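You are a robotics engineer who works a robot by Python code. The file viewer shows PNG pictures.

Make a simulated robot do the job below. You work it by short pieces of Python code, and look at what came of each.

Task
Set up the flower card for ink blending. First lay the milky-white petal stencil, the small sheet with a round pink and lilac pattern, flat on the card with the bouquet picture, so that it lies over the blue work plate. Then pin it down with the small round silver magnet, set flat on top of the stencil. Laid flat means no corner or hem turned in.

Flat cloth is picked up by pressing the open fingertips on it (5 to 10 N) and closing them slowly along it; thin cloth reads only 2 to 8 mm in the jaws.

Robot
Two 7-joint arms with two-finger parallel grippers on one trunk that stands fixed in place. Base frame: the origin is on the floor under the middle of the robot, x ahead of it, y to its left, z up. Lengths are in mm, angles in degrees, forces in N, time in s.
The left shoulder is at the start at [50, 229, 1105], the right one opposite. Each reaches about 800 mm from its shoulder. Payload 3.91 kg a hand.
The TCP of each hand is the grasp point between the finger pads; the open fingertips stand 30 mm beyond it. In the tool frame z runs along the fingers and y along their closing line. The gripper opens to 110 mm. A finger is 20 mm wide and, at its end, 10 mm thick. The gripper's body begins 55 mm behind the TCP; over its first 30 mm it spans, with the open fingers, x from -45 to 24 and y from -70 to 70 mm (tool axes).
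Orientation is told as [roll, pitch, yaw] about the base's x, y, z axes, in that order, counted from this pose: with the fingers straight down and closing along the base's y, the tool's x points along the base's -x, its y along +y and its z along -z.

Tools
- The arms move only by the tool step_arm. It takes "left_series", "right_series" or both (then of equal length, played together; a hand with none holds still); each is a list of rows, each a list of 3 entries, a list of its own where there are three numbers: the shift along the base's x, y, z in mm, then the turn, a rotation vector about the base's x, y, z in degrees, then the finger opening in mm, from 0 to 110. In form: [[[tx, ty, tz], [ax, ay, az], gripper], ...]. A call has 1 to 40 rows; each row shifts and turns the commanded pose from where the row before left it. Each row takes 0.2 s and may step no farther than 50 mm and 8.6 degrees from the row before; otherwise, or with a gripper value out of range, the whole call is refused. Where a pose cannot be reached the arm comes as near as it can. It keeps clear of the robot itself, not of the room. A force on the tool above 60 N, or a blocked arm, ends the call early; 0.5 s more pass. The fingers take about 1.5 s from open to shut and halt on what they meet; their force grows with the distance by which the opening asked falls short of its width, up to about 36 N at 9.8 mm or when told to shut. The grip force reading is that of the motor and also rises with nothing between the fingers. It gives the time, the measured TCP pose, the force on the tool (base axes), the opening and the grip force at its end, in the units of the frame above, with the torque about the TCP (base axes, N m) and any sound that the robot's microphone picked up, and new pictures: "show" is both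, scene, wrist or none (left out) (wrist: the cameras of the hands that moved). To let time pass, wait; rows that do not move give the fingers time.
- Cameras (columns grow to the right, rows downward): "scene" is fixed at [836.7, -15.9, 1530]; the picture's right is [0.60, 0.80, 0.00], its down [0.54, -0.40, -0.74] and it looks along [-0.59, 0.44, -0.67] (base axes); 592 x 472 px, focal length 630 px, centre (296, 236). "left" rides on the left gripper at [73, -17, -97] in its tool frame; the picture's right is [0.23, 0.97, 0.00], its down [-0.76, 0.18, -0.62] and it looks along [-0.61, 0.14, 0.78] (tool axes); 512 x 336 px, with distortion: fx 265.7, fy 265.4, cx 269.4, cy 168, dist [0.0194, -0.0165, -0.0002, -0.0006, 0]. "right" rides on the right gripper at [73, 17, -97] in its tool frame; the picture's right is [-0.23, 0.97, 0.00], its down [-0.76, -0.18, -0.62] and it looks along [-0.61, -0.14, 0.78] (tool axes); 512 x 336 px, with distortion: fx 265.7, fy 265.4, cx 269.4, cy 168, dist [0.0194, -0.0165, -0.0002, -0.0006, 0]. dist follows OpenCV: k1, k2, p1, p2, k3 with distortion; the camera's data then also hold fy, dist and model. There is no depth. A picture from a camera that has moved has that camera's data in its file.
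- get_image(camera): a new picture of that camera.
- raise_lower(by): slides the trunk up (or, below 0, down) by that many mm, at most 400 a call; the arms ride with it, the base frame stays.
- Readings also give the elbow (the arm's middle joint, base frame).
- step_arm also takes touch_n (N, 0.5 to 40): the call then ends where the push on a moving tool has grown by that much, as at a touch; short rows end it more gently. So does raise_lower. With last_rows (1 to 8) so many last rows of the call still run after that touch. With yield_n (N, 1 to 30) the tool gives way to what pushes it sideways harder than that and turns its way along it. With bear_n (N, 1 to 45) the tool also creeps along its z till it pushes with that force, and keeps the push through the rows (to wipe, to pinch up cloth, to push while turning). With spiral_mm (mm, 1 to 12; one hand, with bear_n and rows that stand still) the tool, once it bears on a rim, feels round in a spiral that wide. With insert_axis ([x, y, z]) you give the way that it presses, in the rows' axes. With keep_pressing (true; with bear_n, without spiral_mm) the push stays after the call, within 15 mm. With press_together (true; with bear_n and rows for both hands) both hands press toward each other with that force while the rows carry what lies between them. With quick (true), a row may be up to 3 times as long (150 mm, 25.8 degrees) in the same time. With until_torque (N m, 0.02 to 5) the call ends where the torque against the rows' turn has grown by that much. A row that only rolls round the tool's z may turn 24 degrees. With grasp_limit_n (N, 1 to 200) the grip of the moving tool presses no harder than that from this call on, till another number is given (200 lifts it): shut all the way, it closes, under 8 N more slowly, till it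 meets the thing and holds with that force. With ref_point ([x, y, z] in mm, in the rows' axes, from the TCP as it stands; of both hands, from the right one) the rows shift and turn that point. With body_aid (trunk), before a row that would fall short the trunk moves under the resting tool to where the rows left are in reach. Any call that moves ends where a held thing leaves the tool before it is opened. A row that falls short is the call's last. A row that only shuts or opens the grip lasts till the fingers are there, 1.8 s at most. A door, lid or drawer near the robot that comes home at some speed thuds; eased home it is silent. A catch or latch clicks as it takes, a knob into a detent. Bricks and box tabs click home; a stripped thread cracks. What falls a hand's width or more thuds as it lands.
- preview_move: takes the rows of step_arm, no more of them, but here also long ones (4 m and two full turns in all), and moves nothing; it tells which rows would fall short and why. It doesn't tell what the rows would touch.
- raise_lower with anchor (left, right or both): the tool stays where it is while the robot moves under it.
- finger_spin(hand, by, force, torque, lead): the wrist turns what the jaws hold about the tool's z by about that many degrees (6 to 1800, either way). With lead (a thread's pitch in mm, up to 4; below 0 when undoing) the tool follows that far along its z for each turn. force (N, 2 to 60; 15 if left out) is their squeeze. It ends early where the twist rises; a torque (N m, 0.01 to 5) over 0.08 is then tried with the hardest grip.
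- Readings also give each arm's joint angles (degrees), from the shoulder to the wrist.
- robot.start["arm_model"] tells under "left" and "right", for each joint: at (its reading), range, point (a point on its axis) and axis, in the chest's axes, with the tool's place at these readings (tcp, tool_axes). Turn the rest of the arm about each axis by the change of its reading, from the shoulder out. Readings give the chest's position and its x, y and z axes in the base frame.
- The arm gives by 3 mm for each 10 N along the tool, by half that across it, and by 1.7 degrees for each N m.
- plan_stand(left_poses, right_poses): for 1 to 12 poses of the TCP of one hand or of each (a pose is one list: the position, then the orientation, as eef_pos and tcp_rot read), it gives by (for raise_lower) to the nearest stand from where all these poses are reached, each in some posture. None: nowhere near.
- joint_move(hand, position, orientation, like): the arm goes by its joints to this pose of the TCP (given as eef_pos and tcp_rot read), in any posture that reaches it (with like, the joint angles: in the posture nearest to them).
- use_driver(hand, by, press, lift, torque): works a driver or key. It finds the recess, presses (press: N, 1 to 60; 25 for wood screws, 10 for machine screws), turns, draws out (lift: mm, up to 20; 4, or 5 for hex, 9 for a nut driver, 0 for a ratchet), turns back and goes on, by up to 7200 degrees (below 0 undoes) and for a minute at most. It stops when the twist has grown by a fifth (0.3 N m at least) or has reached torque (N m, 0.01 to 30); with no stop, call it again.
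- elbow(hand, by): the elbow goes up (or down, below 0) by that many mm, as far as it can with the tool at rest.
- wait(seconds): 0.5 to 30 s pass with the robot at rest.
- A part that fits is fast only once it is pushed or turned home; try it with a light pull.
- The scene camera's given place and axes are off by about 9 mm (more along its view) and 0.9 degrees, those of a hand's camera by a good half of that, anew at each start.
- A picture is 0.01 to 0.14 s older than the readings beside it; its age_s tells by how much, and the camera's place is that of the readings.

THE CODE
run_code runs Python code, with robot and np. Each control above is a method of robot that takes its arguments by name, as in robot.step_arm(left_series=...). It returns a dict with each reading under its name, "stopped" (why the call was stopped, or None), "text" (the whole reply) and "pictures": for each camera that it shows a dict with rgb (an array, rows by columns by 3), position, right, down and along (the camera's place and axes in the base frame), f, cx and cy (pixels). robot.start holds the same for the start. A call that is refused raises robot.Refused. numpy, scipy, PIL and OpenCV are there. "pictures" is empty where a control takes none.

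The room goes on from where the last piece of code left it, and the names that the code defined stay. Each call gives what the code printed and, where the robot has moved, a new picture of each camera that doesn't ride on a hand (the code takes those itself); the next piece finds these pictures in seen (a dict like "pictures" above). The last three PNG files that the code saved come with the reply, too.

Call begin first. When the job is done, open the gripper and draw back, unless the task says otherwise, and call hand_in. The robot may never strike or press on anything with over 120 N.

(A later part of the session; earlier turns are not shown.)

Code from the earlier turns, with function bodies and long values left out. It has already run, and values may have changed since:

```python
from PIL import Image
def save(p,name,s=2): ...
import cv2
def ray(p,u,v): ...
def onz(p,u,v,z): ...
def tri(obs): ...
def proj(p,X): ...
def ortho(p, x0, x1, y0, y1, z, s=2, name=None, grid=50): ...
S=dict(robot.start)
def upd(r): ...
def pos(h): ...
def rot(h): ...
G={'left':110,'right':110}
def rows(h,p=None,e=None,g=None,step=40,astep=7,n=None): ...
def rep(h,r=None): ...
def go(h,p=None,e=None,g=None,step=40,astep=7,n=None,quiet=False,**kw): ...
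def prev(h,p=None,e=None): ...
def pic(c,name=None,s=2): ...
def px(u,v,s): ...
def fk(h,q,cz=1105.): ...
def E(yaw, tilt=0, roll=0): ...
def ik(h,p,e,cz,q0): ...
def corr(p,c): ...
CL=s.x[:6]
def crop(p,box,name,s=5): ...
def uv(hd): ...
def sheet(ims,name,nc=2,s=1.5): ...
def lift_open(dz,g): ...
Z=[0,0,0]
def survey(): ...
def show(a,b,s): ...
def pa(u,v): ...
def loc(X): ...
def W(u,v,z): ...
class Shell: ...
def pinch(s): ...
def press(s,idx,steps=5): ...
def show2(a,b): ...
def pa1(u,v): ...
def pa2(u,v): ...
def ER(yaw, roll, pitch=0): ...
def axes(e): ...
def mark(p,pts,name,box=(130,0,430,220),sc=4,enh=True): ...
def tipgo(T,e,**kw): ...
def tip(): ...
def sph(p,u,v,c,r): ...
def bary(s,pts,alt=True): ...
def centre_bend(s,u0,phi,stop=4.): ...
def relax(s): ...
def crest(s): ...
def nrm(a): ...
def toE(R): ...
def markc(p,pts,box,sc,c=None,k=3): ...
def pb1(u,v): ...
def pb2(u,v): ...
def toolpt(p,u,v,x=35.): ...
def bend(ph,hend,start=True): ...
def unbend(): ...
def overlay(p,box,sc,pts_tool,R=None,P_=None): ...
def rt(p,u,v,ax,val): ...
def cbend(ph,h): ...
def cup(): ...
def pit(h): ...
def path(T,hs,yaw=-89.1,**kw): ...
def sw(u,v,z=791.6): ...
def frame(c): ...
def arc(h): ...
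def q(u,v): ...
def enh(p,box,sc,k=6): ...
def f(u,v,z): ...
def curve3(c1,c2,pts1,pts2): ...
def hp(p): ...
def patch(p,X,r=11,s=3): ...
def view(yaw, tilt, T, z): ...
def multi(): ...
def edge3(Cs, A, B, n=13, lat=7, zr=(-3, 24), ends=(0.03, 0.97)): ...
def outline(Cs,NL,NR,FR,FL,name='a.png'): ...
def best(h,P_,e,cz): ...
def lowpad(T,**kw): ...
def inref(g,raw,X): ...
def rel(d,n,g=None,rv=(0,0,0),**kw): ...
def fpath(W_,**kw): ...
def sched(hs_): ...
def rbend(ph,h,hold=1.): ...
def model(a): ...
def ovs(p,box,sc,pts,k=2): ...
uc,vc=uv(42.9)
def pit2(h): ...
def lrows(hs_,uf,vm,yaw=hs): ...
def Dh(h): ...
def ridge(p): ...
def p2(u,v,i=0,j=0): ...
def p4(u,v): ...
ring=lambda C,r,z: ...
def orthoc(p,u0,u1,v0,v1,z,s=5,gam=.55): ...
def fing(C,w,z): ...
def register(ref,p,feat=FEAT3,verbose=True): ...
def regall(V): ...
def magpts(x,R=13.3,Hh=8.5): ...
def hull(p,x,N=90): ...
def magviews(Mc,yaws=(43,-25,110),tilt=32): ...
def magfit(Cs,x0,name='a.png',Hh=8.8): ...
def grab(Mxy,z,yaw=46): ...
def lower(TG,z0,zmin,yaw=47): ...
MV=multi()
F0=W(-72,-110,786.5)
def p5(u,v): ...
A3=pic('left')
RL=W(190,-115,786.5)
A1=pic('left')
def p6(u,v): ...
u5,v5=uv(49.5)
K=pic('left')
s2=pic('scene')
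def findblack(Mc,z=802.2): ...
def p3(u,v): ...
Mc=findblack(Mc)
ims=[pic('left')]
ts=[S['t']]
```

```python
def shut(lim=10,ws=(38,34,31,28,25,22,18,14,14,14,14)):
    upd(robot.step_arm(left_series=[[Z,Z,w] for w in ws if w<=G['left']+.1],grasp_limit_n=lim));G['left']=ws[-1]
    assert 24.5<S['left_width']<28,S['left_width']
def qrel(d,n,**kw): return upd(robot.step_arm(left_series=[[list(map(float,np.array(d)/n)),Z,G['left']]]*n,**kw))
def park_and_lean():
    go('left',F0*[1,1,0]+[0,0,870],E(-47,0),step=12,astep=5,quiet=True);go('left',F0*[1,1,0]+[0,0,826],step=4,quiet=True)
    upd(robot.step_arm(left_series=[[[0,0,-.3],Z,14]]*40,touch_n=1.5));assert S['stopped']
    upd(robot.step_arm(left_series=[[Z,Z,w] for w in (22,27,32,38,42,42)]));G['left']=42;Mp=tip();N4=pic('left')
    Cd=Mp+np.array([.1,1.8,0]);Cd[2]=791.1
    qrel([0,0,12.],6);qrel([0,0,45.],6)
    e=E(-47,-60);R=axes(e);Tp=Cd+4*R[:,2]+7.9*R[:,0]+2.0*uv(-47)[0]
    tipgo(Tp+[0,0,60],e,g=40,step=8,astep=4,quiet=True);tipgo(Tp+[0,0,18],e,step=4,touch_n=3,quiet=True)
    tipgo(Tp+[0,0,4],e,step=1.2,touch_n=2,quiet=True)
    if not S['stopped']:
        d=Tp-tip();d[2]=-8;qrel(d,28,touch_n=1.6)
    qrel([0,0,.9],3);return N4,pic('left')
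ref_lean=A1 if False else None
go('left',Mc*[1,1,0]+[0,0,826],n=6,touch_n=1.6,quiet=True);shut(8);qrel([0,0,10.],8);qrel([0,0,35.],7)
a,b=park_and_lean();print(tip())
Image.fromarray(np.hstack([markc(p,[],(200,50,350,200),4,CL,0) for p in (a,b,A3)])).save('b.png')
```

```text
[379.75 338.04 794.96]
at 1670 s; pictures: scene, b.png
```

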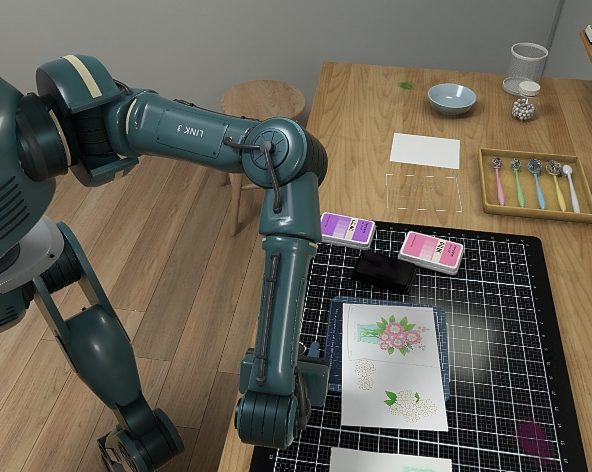

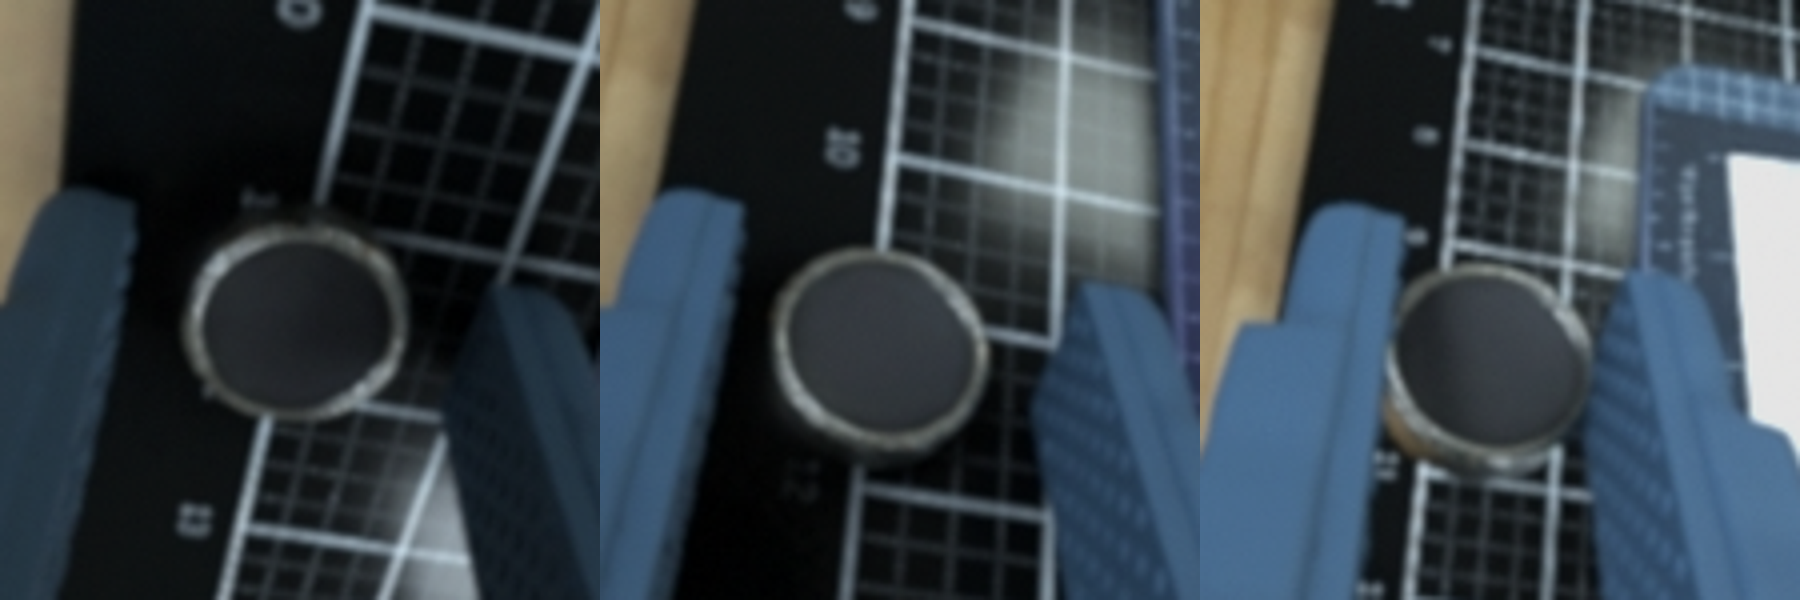

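```python
def swing_drop():
    shut(18,(36,33,30,27,24,20,16,12,12,12,12));qrel([0,0,10.],6);qrel([0,0,50.],8);assert S['left_width']>24
    tipgo(F0+[0,0,100],E(-47,-10),step=8,astep=4,quiet=True);tipgo(RL+[0,0,100]-60*uc,E(-47,20),step=10,astep=4,quiet=True)
    e=E(-47,54);tipgo(RL+[0,0,70],e,step=8,astep=3,quiet=True);tipgo(RL+[0,0,20],e,step=3,touch_n=2,quiet=True)
    if not S['stopped']: tipgo(RL+[0,0,9.5],e,step=.4,touch_n=1.6,quiet=True)
    upd(robot.step_arm(left_series=[[Z,Z,w] for w in (20,25,30,34,38,38,38,38)]));G['left']=38;upd(robot.wait(seconds=1.5));return pic('left')
def over():
    qrel([0,0,12.],6);qrel([0,0,45.],6);Mg=RL+8*vc
    go('left',Mg*[1,1,0]+[0,0,875],E(-47,10),g=44,step=8,astep=4,quiet=True);go('left',Mg*[1,1,0]+[0,0,865],E(46,0),step=8,astep=6,quiet=True)
    go('left',Mg*[1,1,0]+[0,0,842],step=4,quiet=True);upd(robot.wait(seconds=.8));return findsilver(Mg)
def findsilver(Mc,z=795.3):
    p=pic('left');c=corr(p,CL);im=cv2.GaussianBlur(p['rgb'].astype(np.float32),(0,0),1);u0,v0=proj(c,Mc*[1,1,0]+[0,0,z])[0].round().astype(int)
    m=((im[...,1]>70)&(im[...,1]>im[...,2]+2)).astype(np.uint8);m=cv2.morphologyEx(m,cv2.MORPH_OPEN,cv2.getStructuringElement(cv2.MORPH_ELLIPSE,(13,13)))
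    n_,lab=cv2.connectedComponents(m);yy,xx=np.where((lab==lab[v0,u0])&(m>0));Mt=onz(c,xx.mean(),yy.mean(),z);print(len(xx),Mt);return Mt,p
a=swing_drop();s1=pic('scene')
Image.fromarray(np.hstack([markc(a,[],(200,50,350,200),4,CL,0),markc(s1,[],(430,290,550,410),5,None,0)])).save('b.png')
```

```text
at 1700 s; pictures: scene, b.png
```

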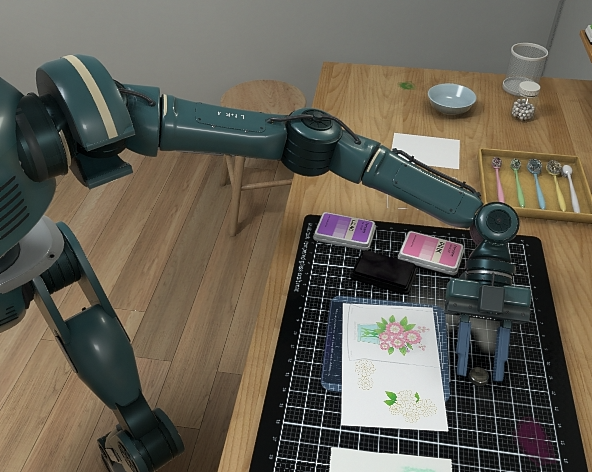

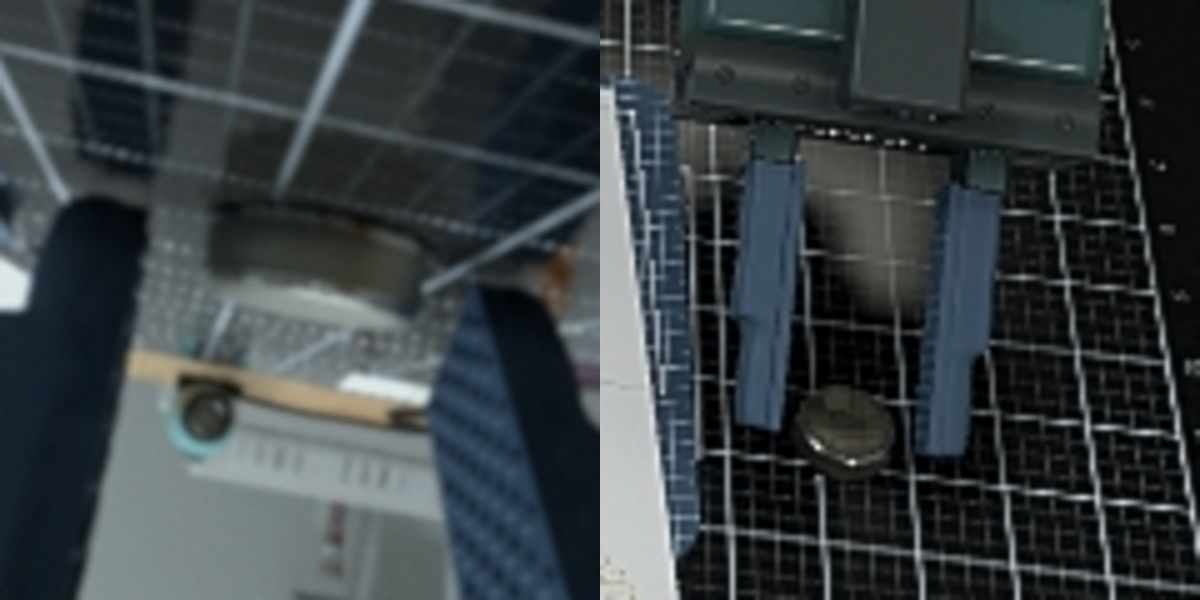

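```python
Mg,p_=over();assert np.linalg.norm((Mg-RL-8*vc)[:2])<8
zg,a,b=grab(Mg[:2],820.5);print('zg',zg)
TC=W(70,-128,0)
go('left',TC+[0,0,866],E(-41,0),step=12,astep=6,quiet=True);go('left',TC+[0,0,832],step=4,quiet=True)
r=upd(robot.step_arm(left_series=[[[0,0,-.3],Z,14]]*40,touch_n=1.6));rep('left');zc=pos('left')[2]
qrel([0,0,1.5],3);ims=[pic('left')]
r=upd(robot.step_arm(left_series=[[Z,Z,w] for w in (20,25,29,32,32,32)]));G['left']=32;rep('left');ims.append(pic('left'))
upd(robot.wait(seconds=4));ims.append(pic('left'))
sheet([markc(p,[],(200,50,350,190),4,CL,1) for p in ims],'a.png',3,1)
```

```text
1480 [572.27 515.09 795.3 ]
left t 1722.8 pos [573.4, 514.5, 820.1] rot [-0.3, -0.1, 46.0] F [0.6, 0.7, 0.1] T [-0.02, -0.02, 0.0] w 26.0 ff 6.6 stop None
left t 1724.7 pos [573.0, 515.4, 829.4] rot [-0.3, -0.1, 46.0] F [0.3, 0.1, -0.8] T [0.03, -0.01, -0.01] w 26.0 ff 6.7 stop None
left t 1726.5 pos [573.5, 514.8, 865.4] rot [-0.3, -0.1, 46.0] F [0.1, -0.5, -0.4] T [0.02, -0.04, 0.02] w 26.0 ff 7.0 stop None
zg 820.0
left t 1736.3 pos [501.0, 416.5, 825.2] rot [0.3, -0.1, -40.8] F [-0.3, -1.0, -0.1] T [-0.01, 0.02, 0.02] w 26.0 ff 6.9 stop stopped in row 20 (left hand): the force on the tool changed by as much as was asked; the commanded pose now lies on the row's line, as far along as the tool got
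left t 1738.5 pos [500.4, 416.5, 826.8] rot [0.3, -0.2, -41.0] F [-0.3, -0.1, -0.8] T [-0.01, 0.02, 0.0] w 31.4 ff 0.2 stop None
at 1743 s; pictures: scene, a.png
```

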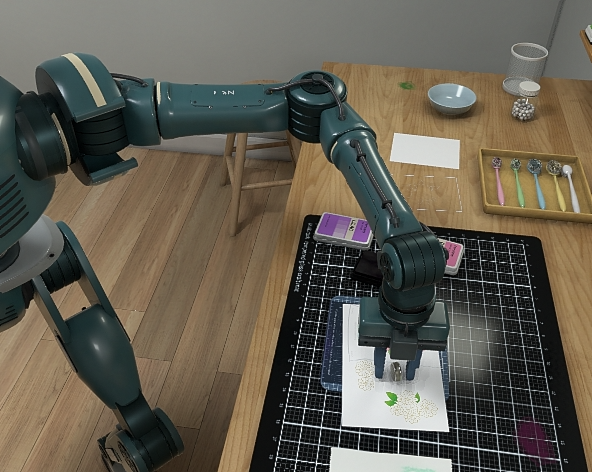

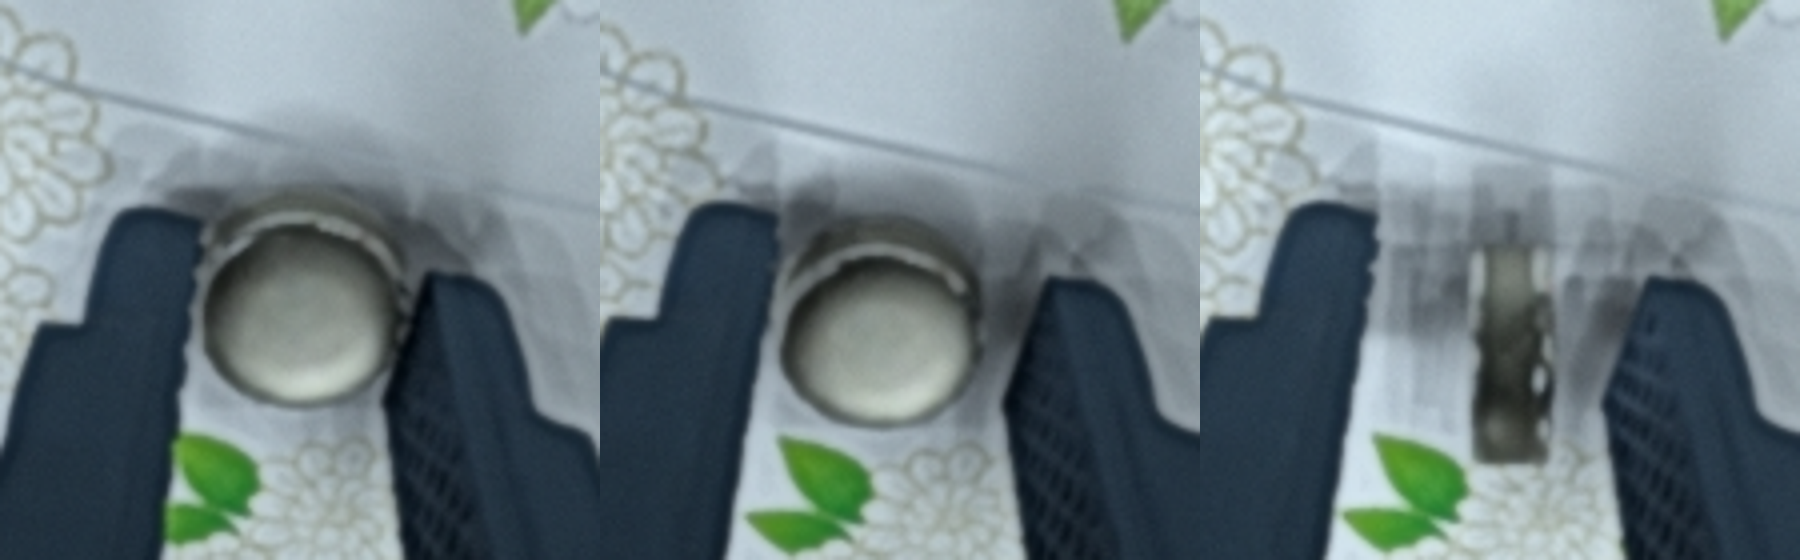

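```python
ims=[pic('left')];print(S['t'])
for t in (.5,1,3,6):
    r=upd(robot.wait(seconds=t));ims.append(pic('left'));print(S['t'],S['left_mean force'],[l for l in r['text'].split('\n') if 'ound' in l or 'hear' in l or 'lick' in l])
s1=pic('scene')
sheet([markc(p,[],(200,50,350,190),4,CL,1) for p in ims]+[markc(s1,[],(368,345,428,401),10,None,0)],'a.png',3,1)
```

```text
1742.7
1743.2 [-0.08, 0.37, -0.16] []
1744.2 [-0.15, 0.01, -0.09] []
1747.2 [0.06, -0.05, -0.08] []
1753.2 [-0.09, -0.04, 0.05] []
at 1753 s; pictures: scene, a.png
```

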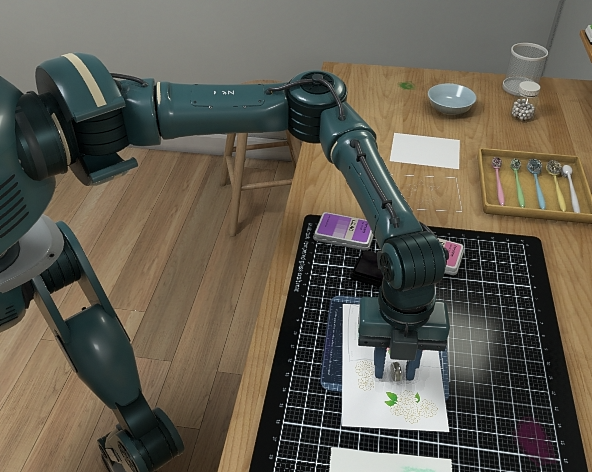

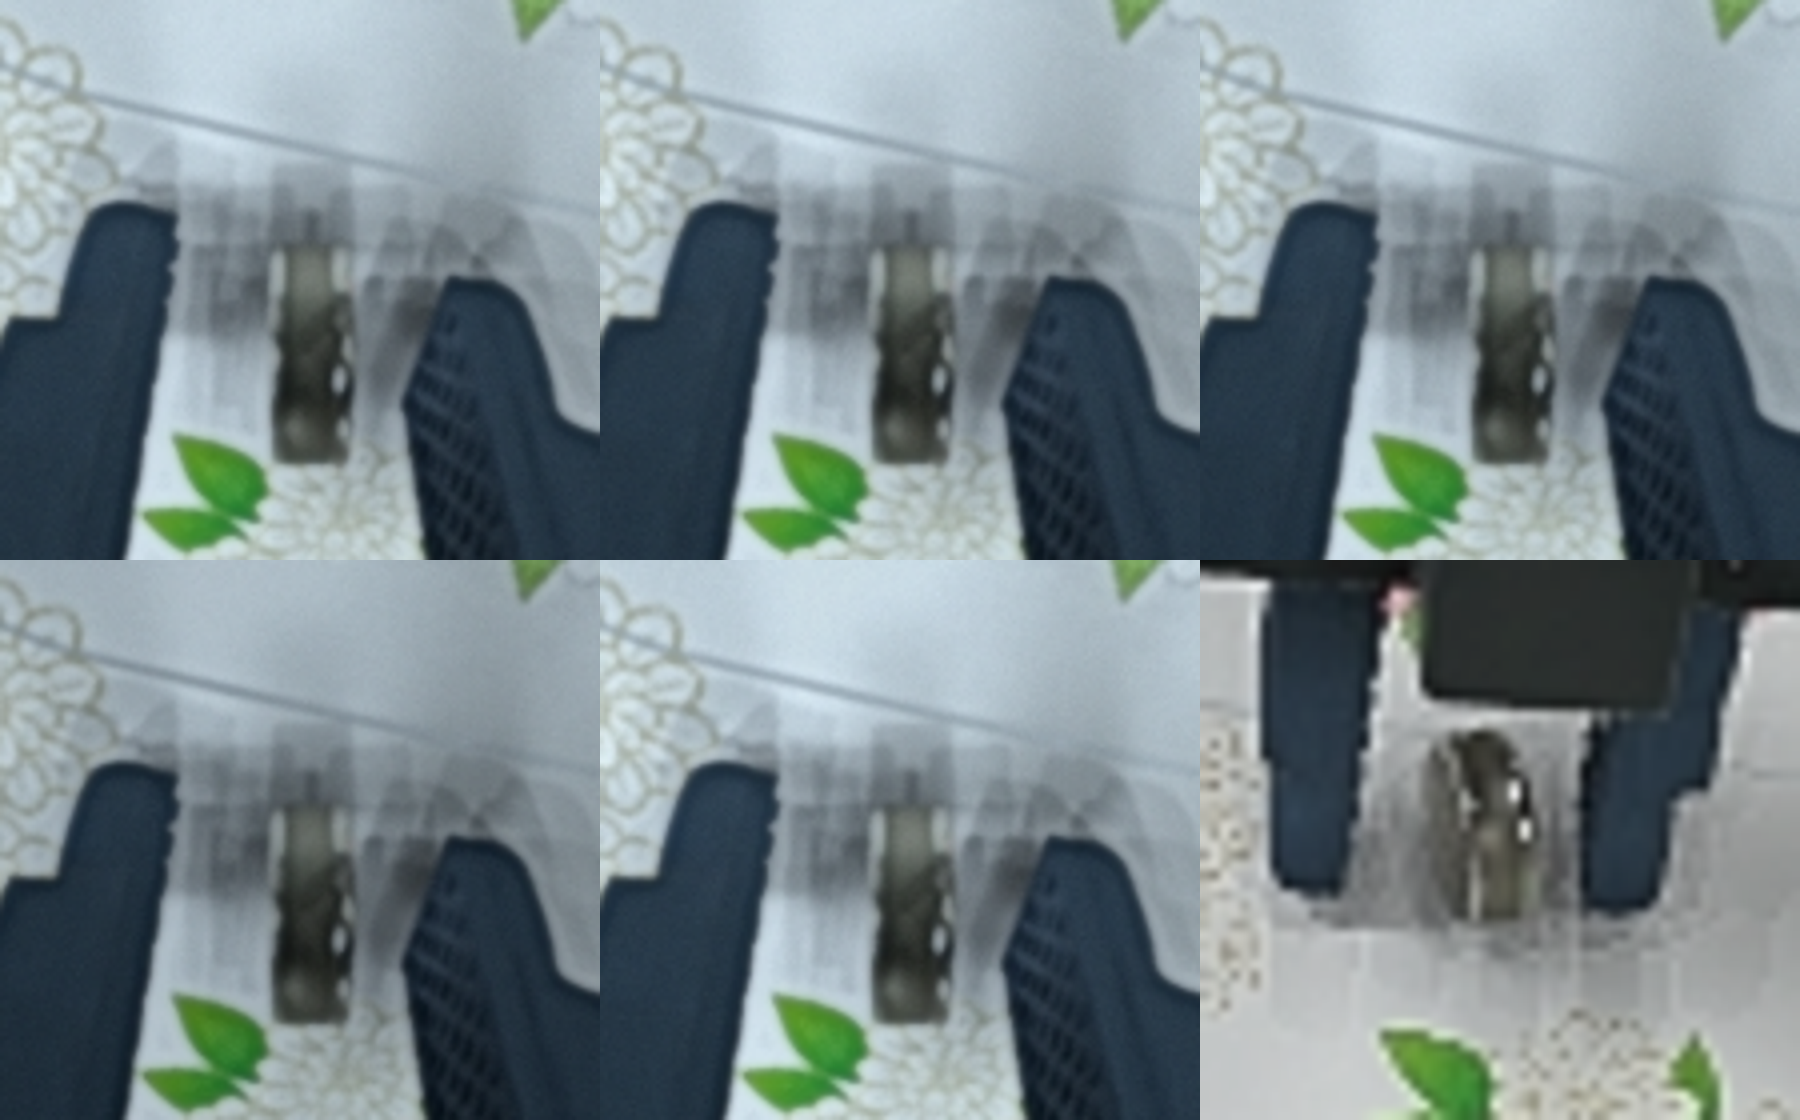

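```python
import inspect
p=robot.get_image(camera='left')
print(p.keys())
print(p['text'][:800])
```

```text
dict_keys(['stopped', 'text', 'taken', 'pictures'])
taken
at 1753 s; pictures: none, as the robot has not moved
```

```python
a=pic('left','a.png',2); b=pic('scene','b.png',2)
upd(robot.wait(seconds=1)); rep('left'); print(loc(pos('left')))
```

```text
left t 1754.2 pos [500.5, 416.5, 826.8] rot [0.3, -0.2, -41.0] F [-0.4, 1.1, -0.3] T [-0.03, -0.02, 0.02] w 31.4 ff 0.1 stop None
[  71.   -128.09   35.2 ]
at 1754 s; pictures: scene, a.png, b.png
```

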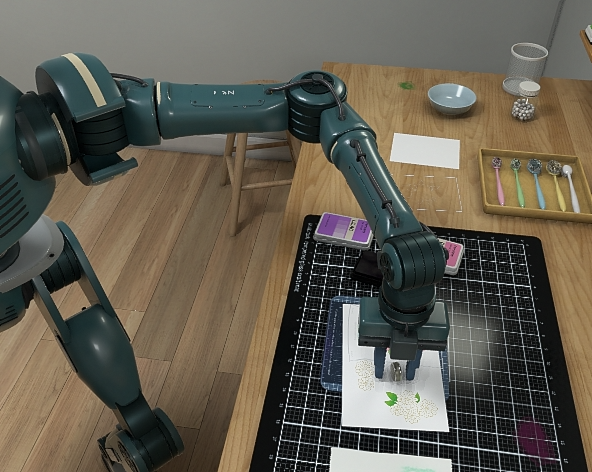

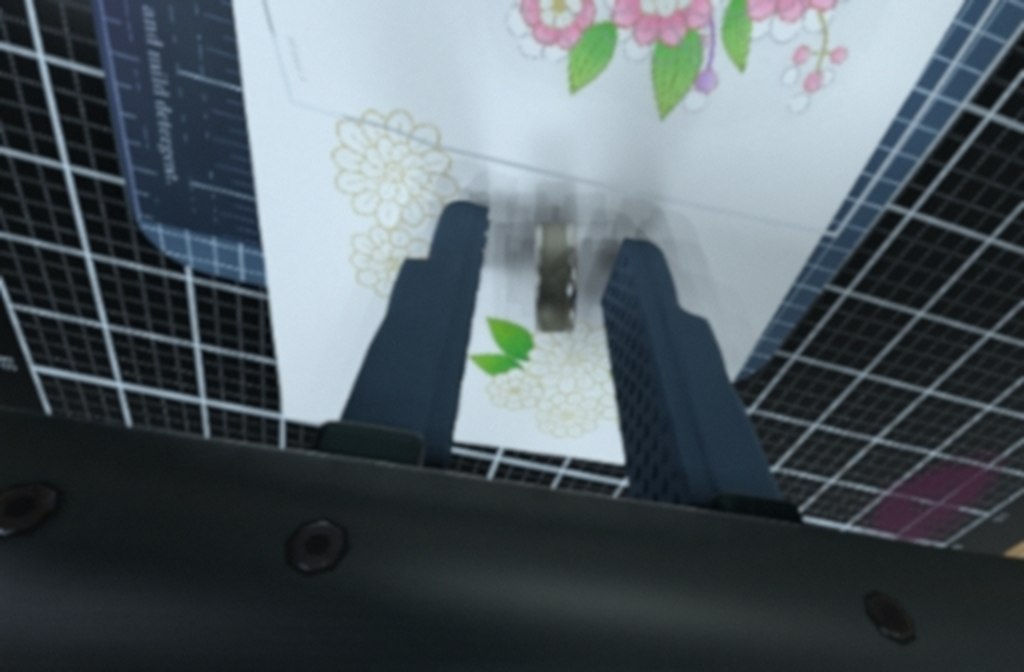

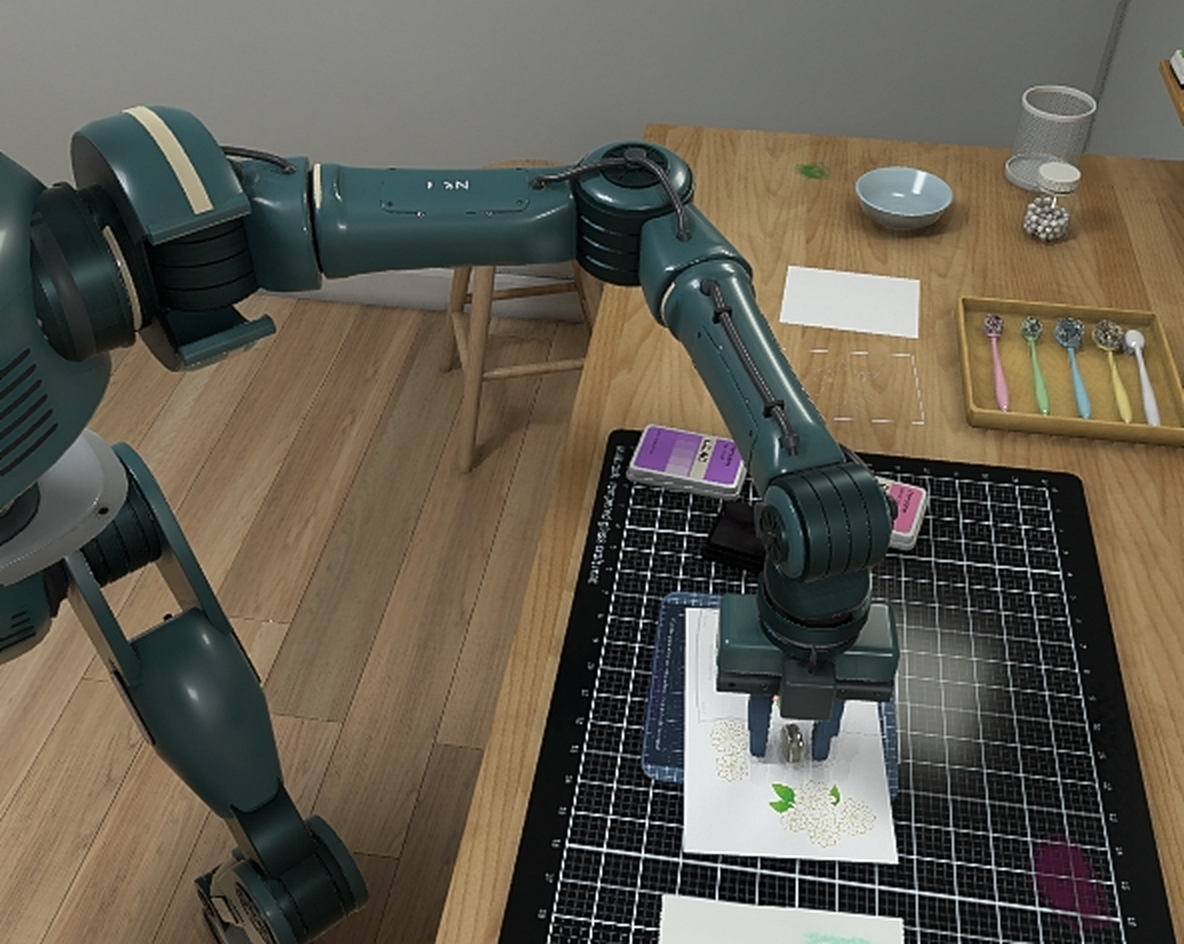

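```python
c=corr(a,CL)
def discpts(Cn,yaw,R_=13.2,H=8.8):
    n=np.array([np.cos(np.radians(yaw)),np.sin(np.radians(yaw)),0]);t=np.array([-n[1],n[0],0])
    return np.array([Cn+s*H/2*n+R_*(np.cos(q)*t+np.sin(q)*np.array([0,0,1])) for s in(-1,1) for q in np.linspace(0,2*np.pi,24,endpoint=False)])
ims=[]
for (du,dv,yw) in [(0,0,49),(1,0,49),(1,0,61),(1,3,55)]:
    Cn=pos('left')*[1,1,0]+du*uc+dv*vc+[0,0,804.8]
    q=proj(c,discpts(Cn,yw));box=(230,85,330,185)
    im=np.array(Image.fromarray(a['rgb']).crop(box).resize((600,600),Image.BICUBIC))
    for x,y in q: cv2.circle(im,(int((x-box[0]+.5)*6),int((y-box[1]+.5)*6)),2,(255,0,0),-1)
    ims.append(im)
sheet(ims,'a.png',2,1)
Image.fromarray(b['rgb']).crop((367,345,427,395)).resize((900,750),Image.BICUBIC).save('b.png')
```

```text
at 1754 s; pictures: a.png, b.png
```

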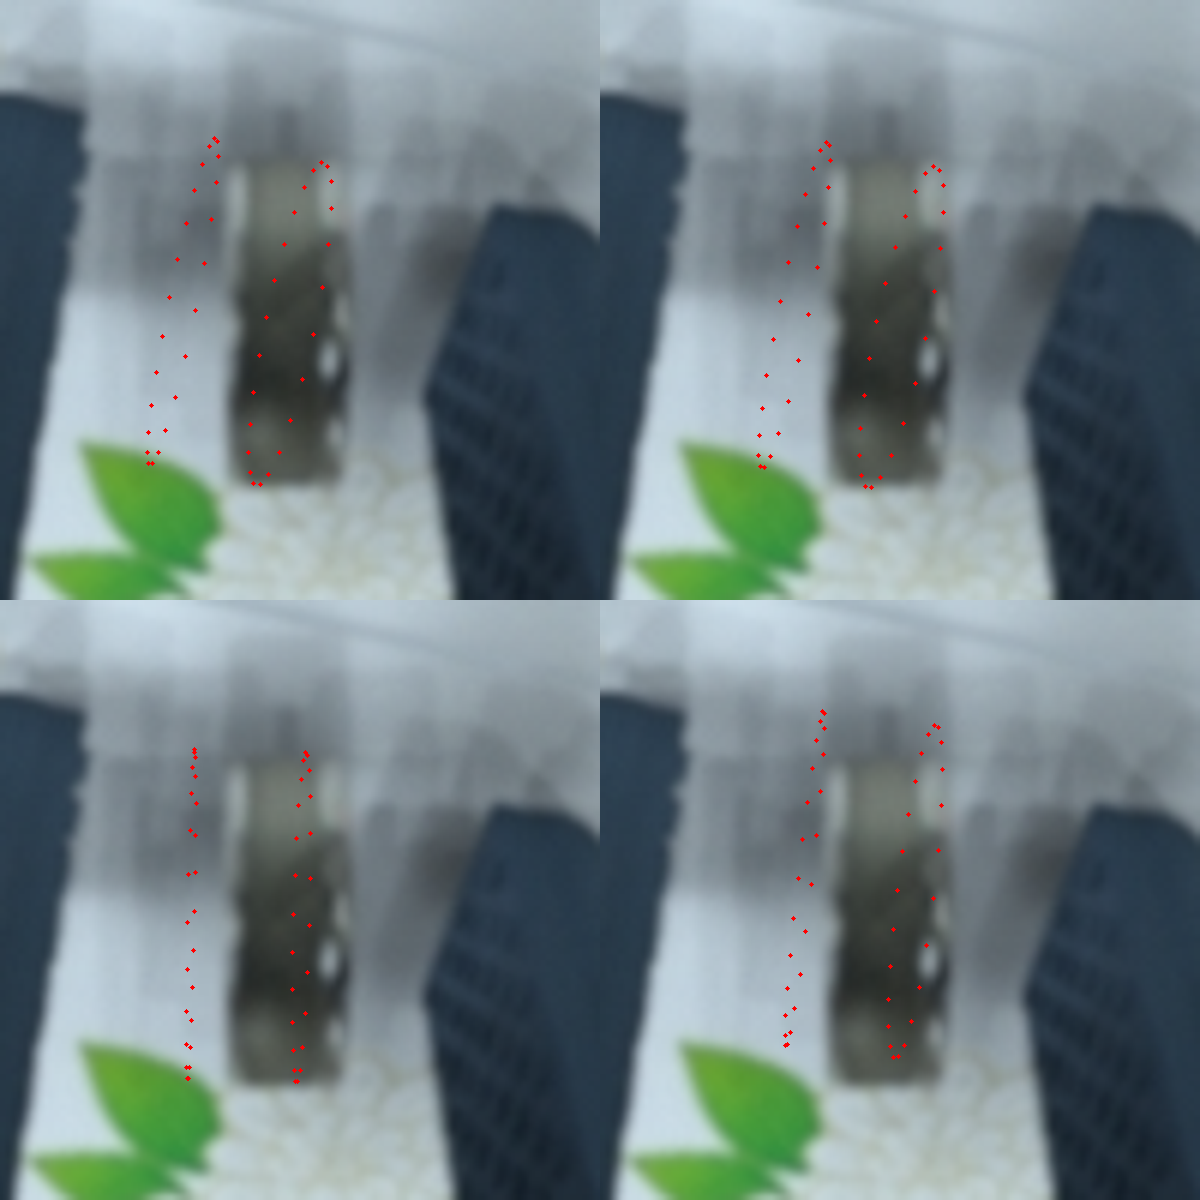

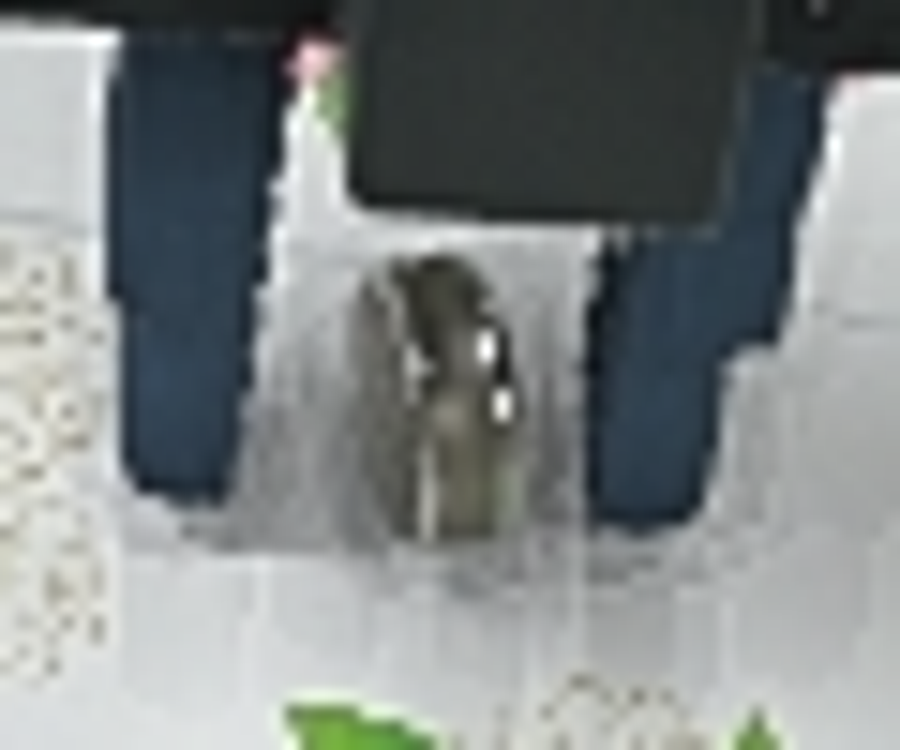

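```python
Cn=pos('left')+4.2*uc
go('left',[Cn[0],Cn[1],831.5],E(-29,0),g=32,step=1,astep=1.5);upd(robot.wait(seconds=1))
a1=pic('left')
upd(robot.step_arm(left_series=[[Z,Z,w] for w in (28,24,20,17,14,11,8,5,2,0,0,0)],grasp_limit_n=8));G['left']=0;rep('left')
a2=pic('left');b=pic('scene')
sheet([markc(p,[],(200,60,360,220),4,None,0) for p in (a1,a2)],'a.png',2,1)
Image.fromarray(b['rgb']).crop((367,345,427,395)).resize((720,600),Image.BICUBIC).save('b.png')
```

```text
left t 1756.3 pos [504.4, 420.0, 831.0] rot [0.0, 0.2, -28.7] F [-0.4, -0.6, 0.8] T [0.0, -0.01, 0.02] w 31.4 ff 0.1 stop None
left t 1761.1 pos [504.4, 419.8, 831.2] rot [0.1, 0.2, -28.8] F [0.1, -0.7, -0.5] T [0.0, 0.02, 0.02] w 8.8 ff 12.9 stop None
at 1761 s; pictures: scene, a.png, b.png
```

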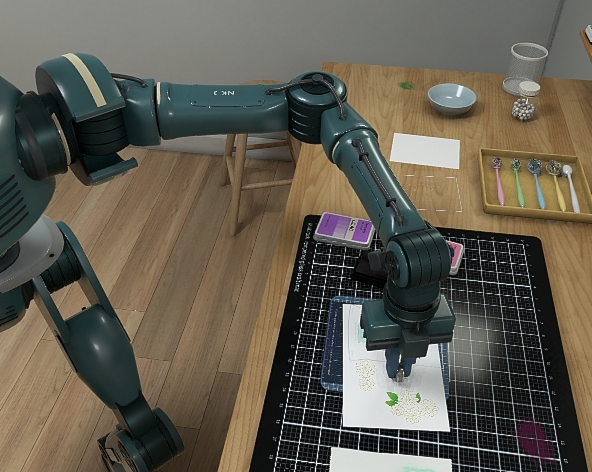

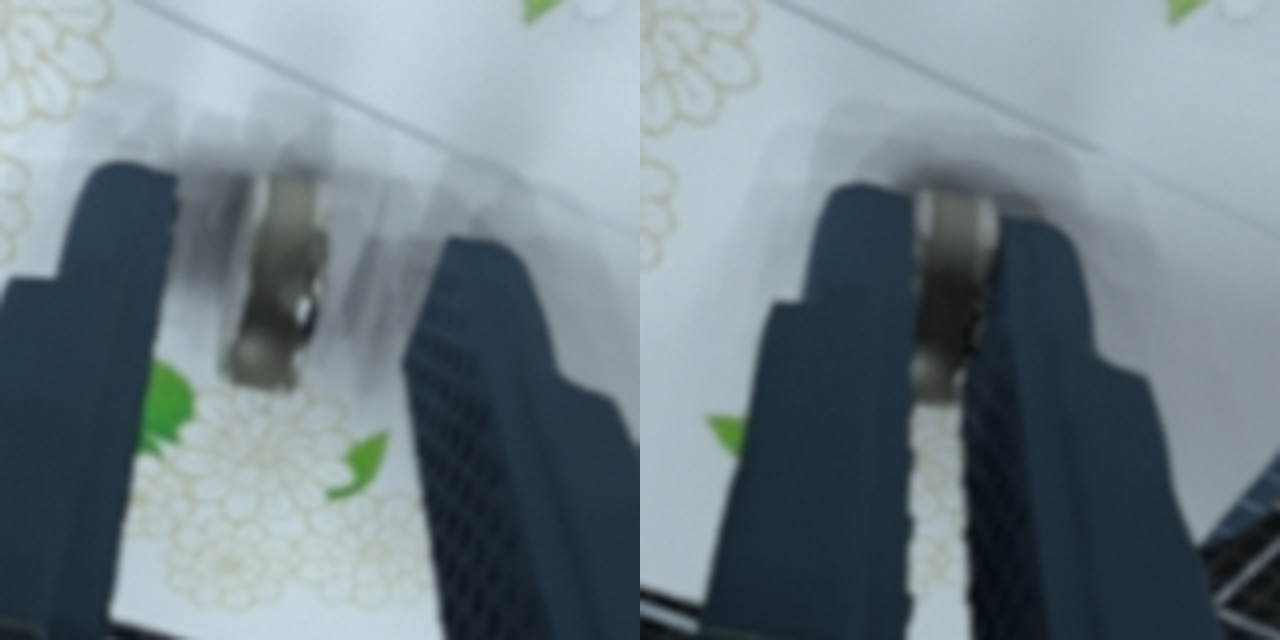

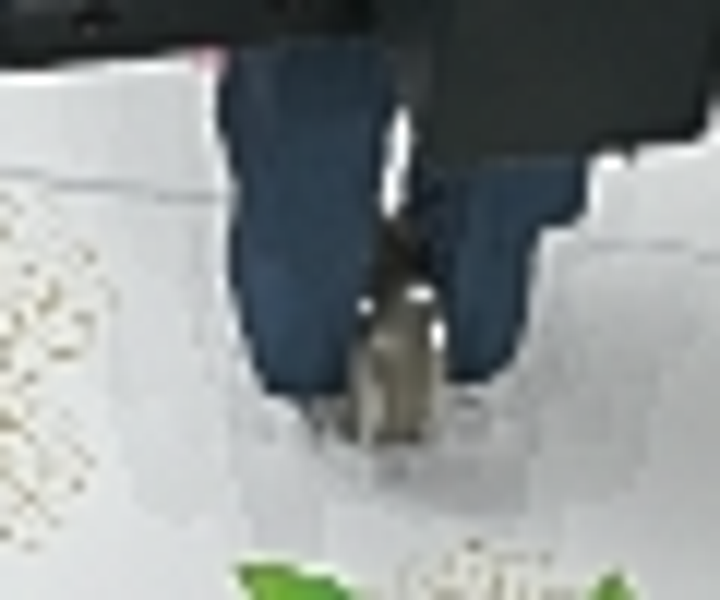

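```python
rel(np.array([0,0,10.]),8);rel(np.array([0,0,45.]),7)
ims=[]
for e in (ER(10,-25),ER(-80,25)):
    T=W(100,-135,870)
    print(robot.preview_move(left_series=rows('left',T-30*axes(e)[:,2],e))['text'][:120])
    tipgo(T,e,step=10,astep=5);upd(robot.wait(seconds=.8))
    b=pic('scene');u0,v0=proj(b,tip())[0].round().astype(int)
    ims.append(np.array(Image.fromarray(b['rgb']).crop((u0-30,v0-30,u0+30,v0+30)).resize((600,600),Image.BICUBIC)))
sheet(ims,'a.png',2,1)
```

```text
left t 1763.0 pos [503.8, 419.7, 840.8] rot [0.1, 0.2, -28.8] F [-0.5, 0.3, 0.1] T [0.06, 0.03, 0.0] w 8.8 ff 12.4 stop None
left t 1764.8 pos [503.7, 419.1, 884.5] rot [0.0, 0.1, -28.8] F [0.4, -0.4, -0.2] T [0.0, 0.0, 0.01] w 8.8 ff 12.9 stop None
every row is in reach
left t 1767.2 pos [525.2, 444.3, 897.1] rot [-25.1, 0.3, 9.8] F [-0.2, -0.9, -0.8] T [0.01, 0.03, 0.0] w 8.8 ff 12.5 stop None
every row is in reach
left t 1772.3 pos [513.7, 430.3, 899.6] rot [24.8, 0.1, -79.9] F [0.2, -0.5, 0.7] T [0.0, -0.01, -0.02] w 8.7 ff 13.0 stop None
at 1773 s; pictures: scene, a.png
```

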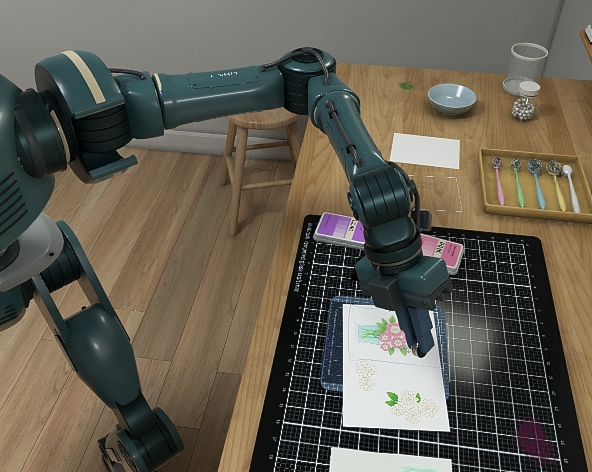

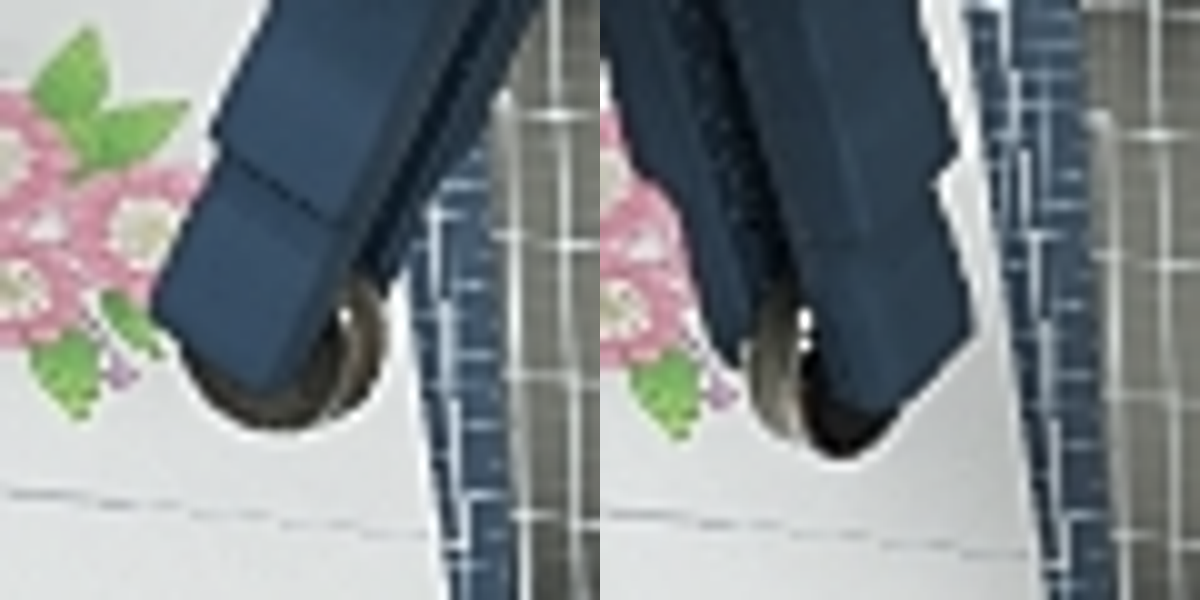

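```python
e=ER(10,-28);d=uv(10)[1];T=RL-12*d;print(RL,loc(RL))
tipgo(W(140,-130,865),ER(-35,0),step=10,astep=5,quiet=True)
tipgo(T*[1,1,0]+[0,0,845],e,step=10,astep=5,quiet=True)
tipgo(T*[1,1,0]+[0,0,805],e,step=3,touch_n=2,quiet=True);print(S['stopped'])
tipgo(T*[1,1,0]+[0,0,794],e,step=.3,touch_n=1.5);print(tip())
a1=pic('left')
```

```text
[578.77 507.09 786.5 ] [ 190.  -115.    -5.1]
None
Traceback (most recent call last):
  File "code179", line 6, in <module>
    tipgo(T*[1,1,0]+[0,0,794],e,step=.3,touch_n=1.5);print(tip())
    ~~~~~^^^^^^^^^^^^^^^^^^^^^^^^^^^^^^^^^^^^^^^^^^^
  File "code51", line 2, in tipgo
    def tipgo(T,e,**kw): return go('left',np.array(T,float)-30*axes(e)[:,2],e,**kw)
                                ~~^^^^^^^^^^^^^^^^^^^^^^^^^^^^^^^^^^^^^^^^^^^^^^^^^
  File "code4", line 22, in go
    r=upd(robot.step_arm(**{h+'_series':rs},**kw))
          ~~~~~~~~~~~~~~^^^^^^^^^^^^^^^^^^^^^^^^^
Refused: the rows must be a list of 1 to 40 entries
at 1778 s; pictures: scene
```

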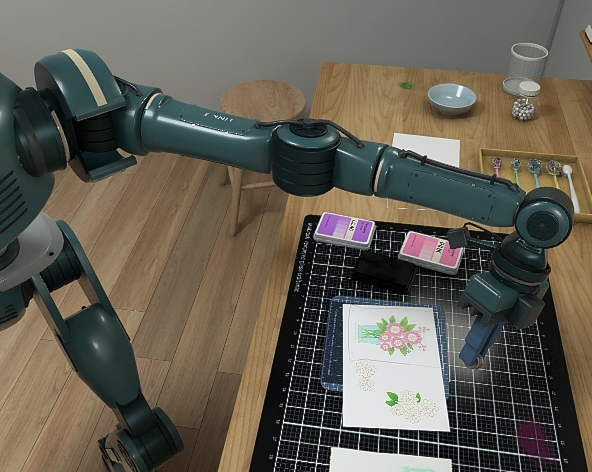

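```python
upd(robot.wait(seconds=.8));rep('left');print(tip(),T)
upd(robot.step_arm(left_series=[[[0,0,-.35],Z,0]]*36,touch_n=1.5));rep('left');print(tip())
a1=pic('left','a.png',2)
```

```text
left t 1779.2 pos [568.0, 494.6, 875.9] rot [-20.6, -2.1, -1.8] F [-0.5, -0.6, -0.2] T [0.02, -0.02, 0.0] w 8.7 ff 13.0 stop None
[568.7  484.02 847.84] [580.85 495.28 786.5 ]
left t 1786.9 pos [567.2, 493.2, 866.3] rot [-20.5, -2.2, -1.7] F [0.7, 0.2, -1.3] T [0.01, 0.0, 0.01] w 8.7 ff 13.0 stop None
[567.97 482.67 838.22]
at 1787 s; pictures: scene, a.png
```

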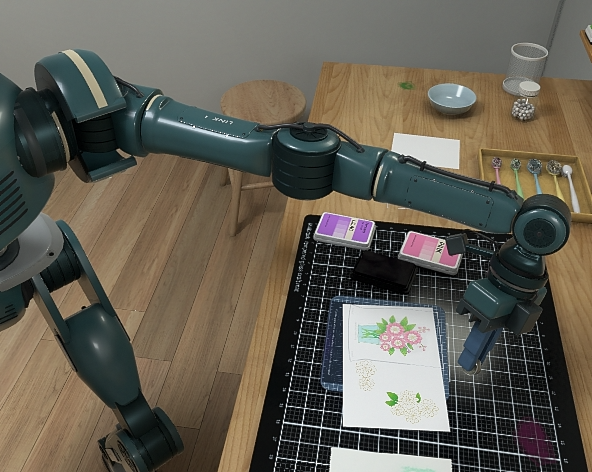

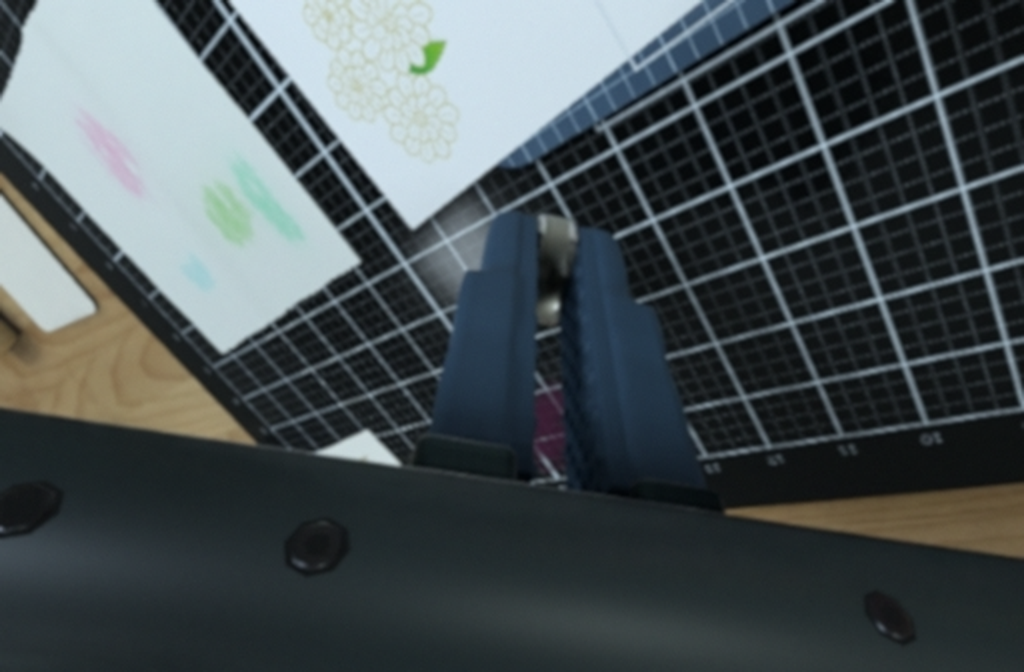

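```python
tipgo(W(120,-125,870),ER(0,-5),step=8,astep=4)
tipgo(W(0,-125,870),ER(30,-10),step=12,astep=5)
e=ER(45,-28);d=uv(45)[1];T=F0-12*d
for z in (845,795):
    print(robot.preview_move(left_series=rows('left',T*[1,1,0]+[0,0,z]-30*axes(e)[:,2],e))['text'][:200])
```

```text
left t 1788.8 pos [534.9, 453.5, 898.7] rot [-5.3, -0.2, 0.0] F [0.0, 0.0, 0.4] T [-0.03, -0.01, 0.05] w 8.7 ff 12.5 stop None
left t 1791.5 pos [441.9, 377.5, 900.5] rot [-9.9, 0.4, 29.7] F [-0.5, 0.0, -0.3] T [0.02, 0.01, -0.01] w 8.7 ff 12.5 stop None
every row is in reach
every row is in reach
at 1791 s; pictures: scene
```

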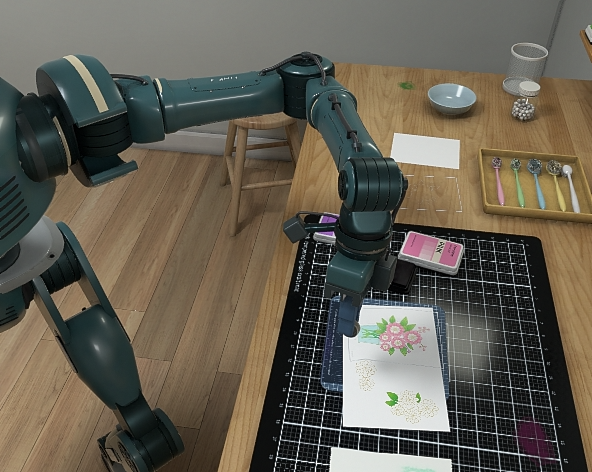

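```python
tipgo(T*[1,1,0]+[0,0,845],e,step=10,astep=4,quiet=True);print(tip().round(1),S['left_tcp_rot'])
tipgo(T*[1,1,0]+[0,0,804],e,step=3,touch_n=2,quiet=True);print(S['stopped'],tip().round(1))
upd(robot.wait(seconds=.8))
upd(robot.step_arm(left_series=[[[0,0,-.3],Z,0]]*36,touch_n=1.5));rep('left');print(tip())
a1=pic('left','a.png',2)
```

```text
[394.5 323.9 846.7] [-28.0, -0.2, 45.0]
None [391.6 323.6 802.4]
left t 1802.2 pos [379.7, 333.8, 825.1] rot [-28.0, -0.2, 44.9] F [-0.7, 0.4, -0.3] T [-0.03, -0.02, -0.02] w 8.7 ff 12.5 stop stopped in row 20 (left hand): the force on the tool changed by as much as was asked; the commanded pose now lies on the row's line, as far along as the tool got
[389.71 323.89 798.61]
at 1802 s; pictures: scene, a.png
```

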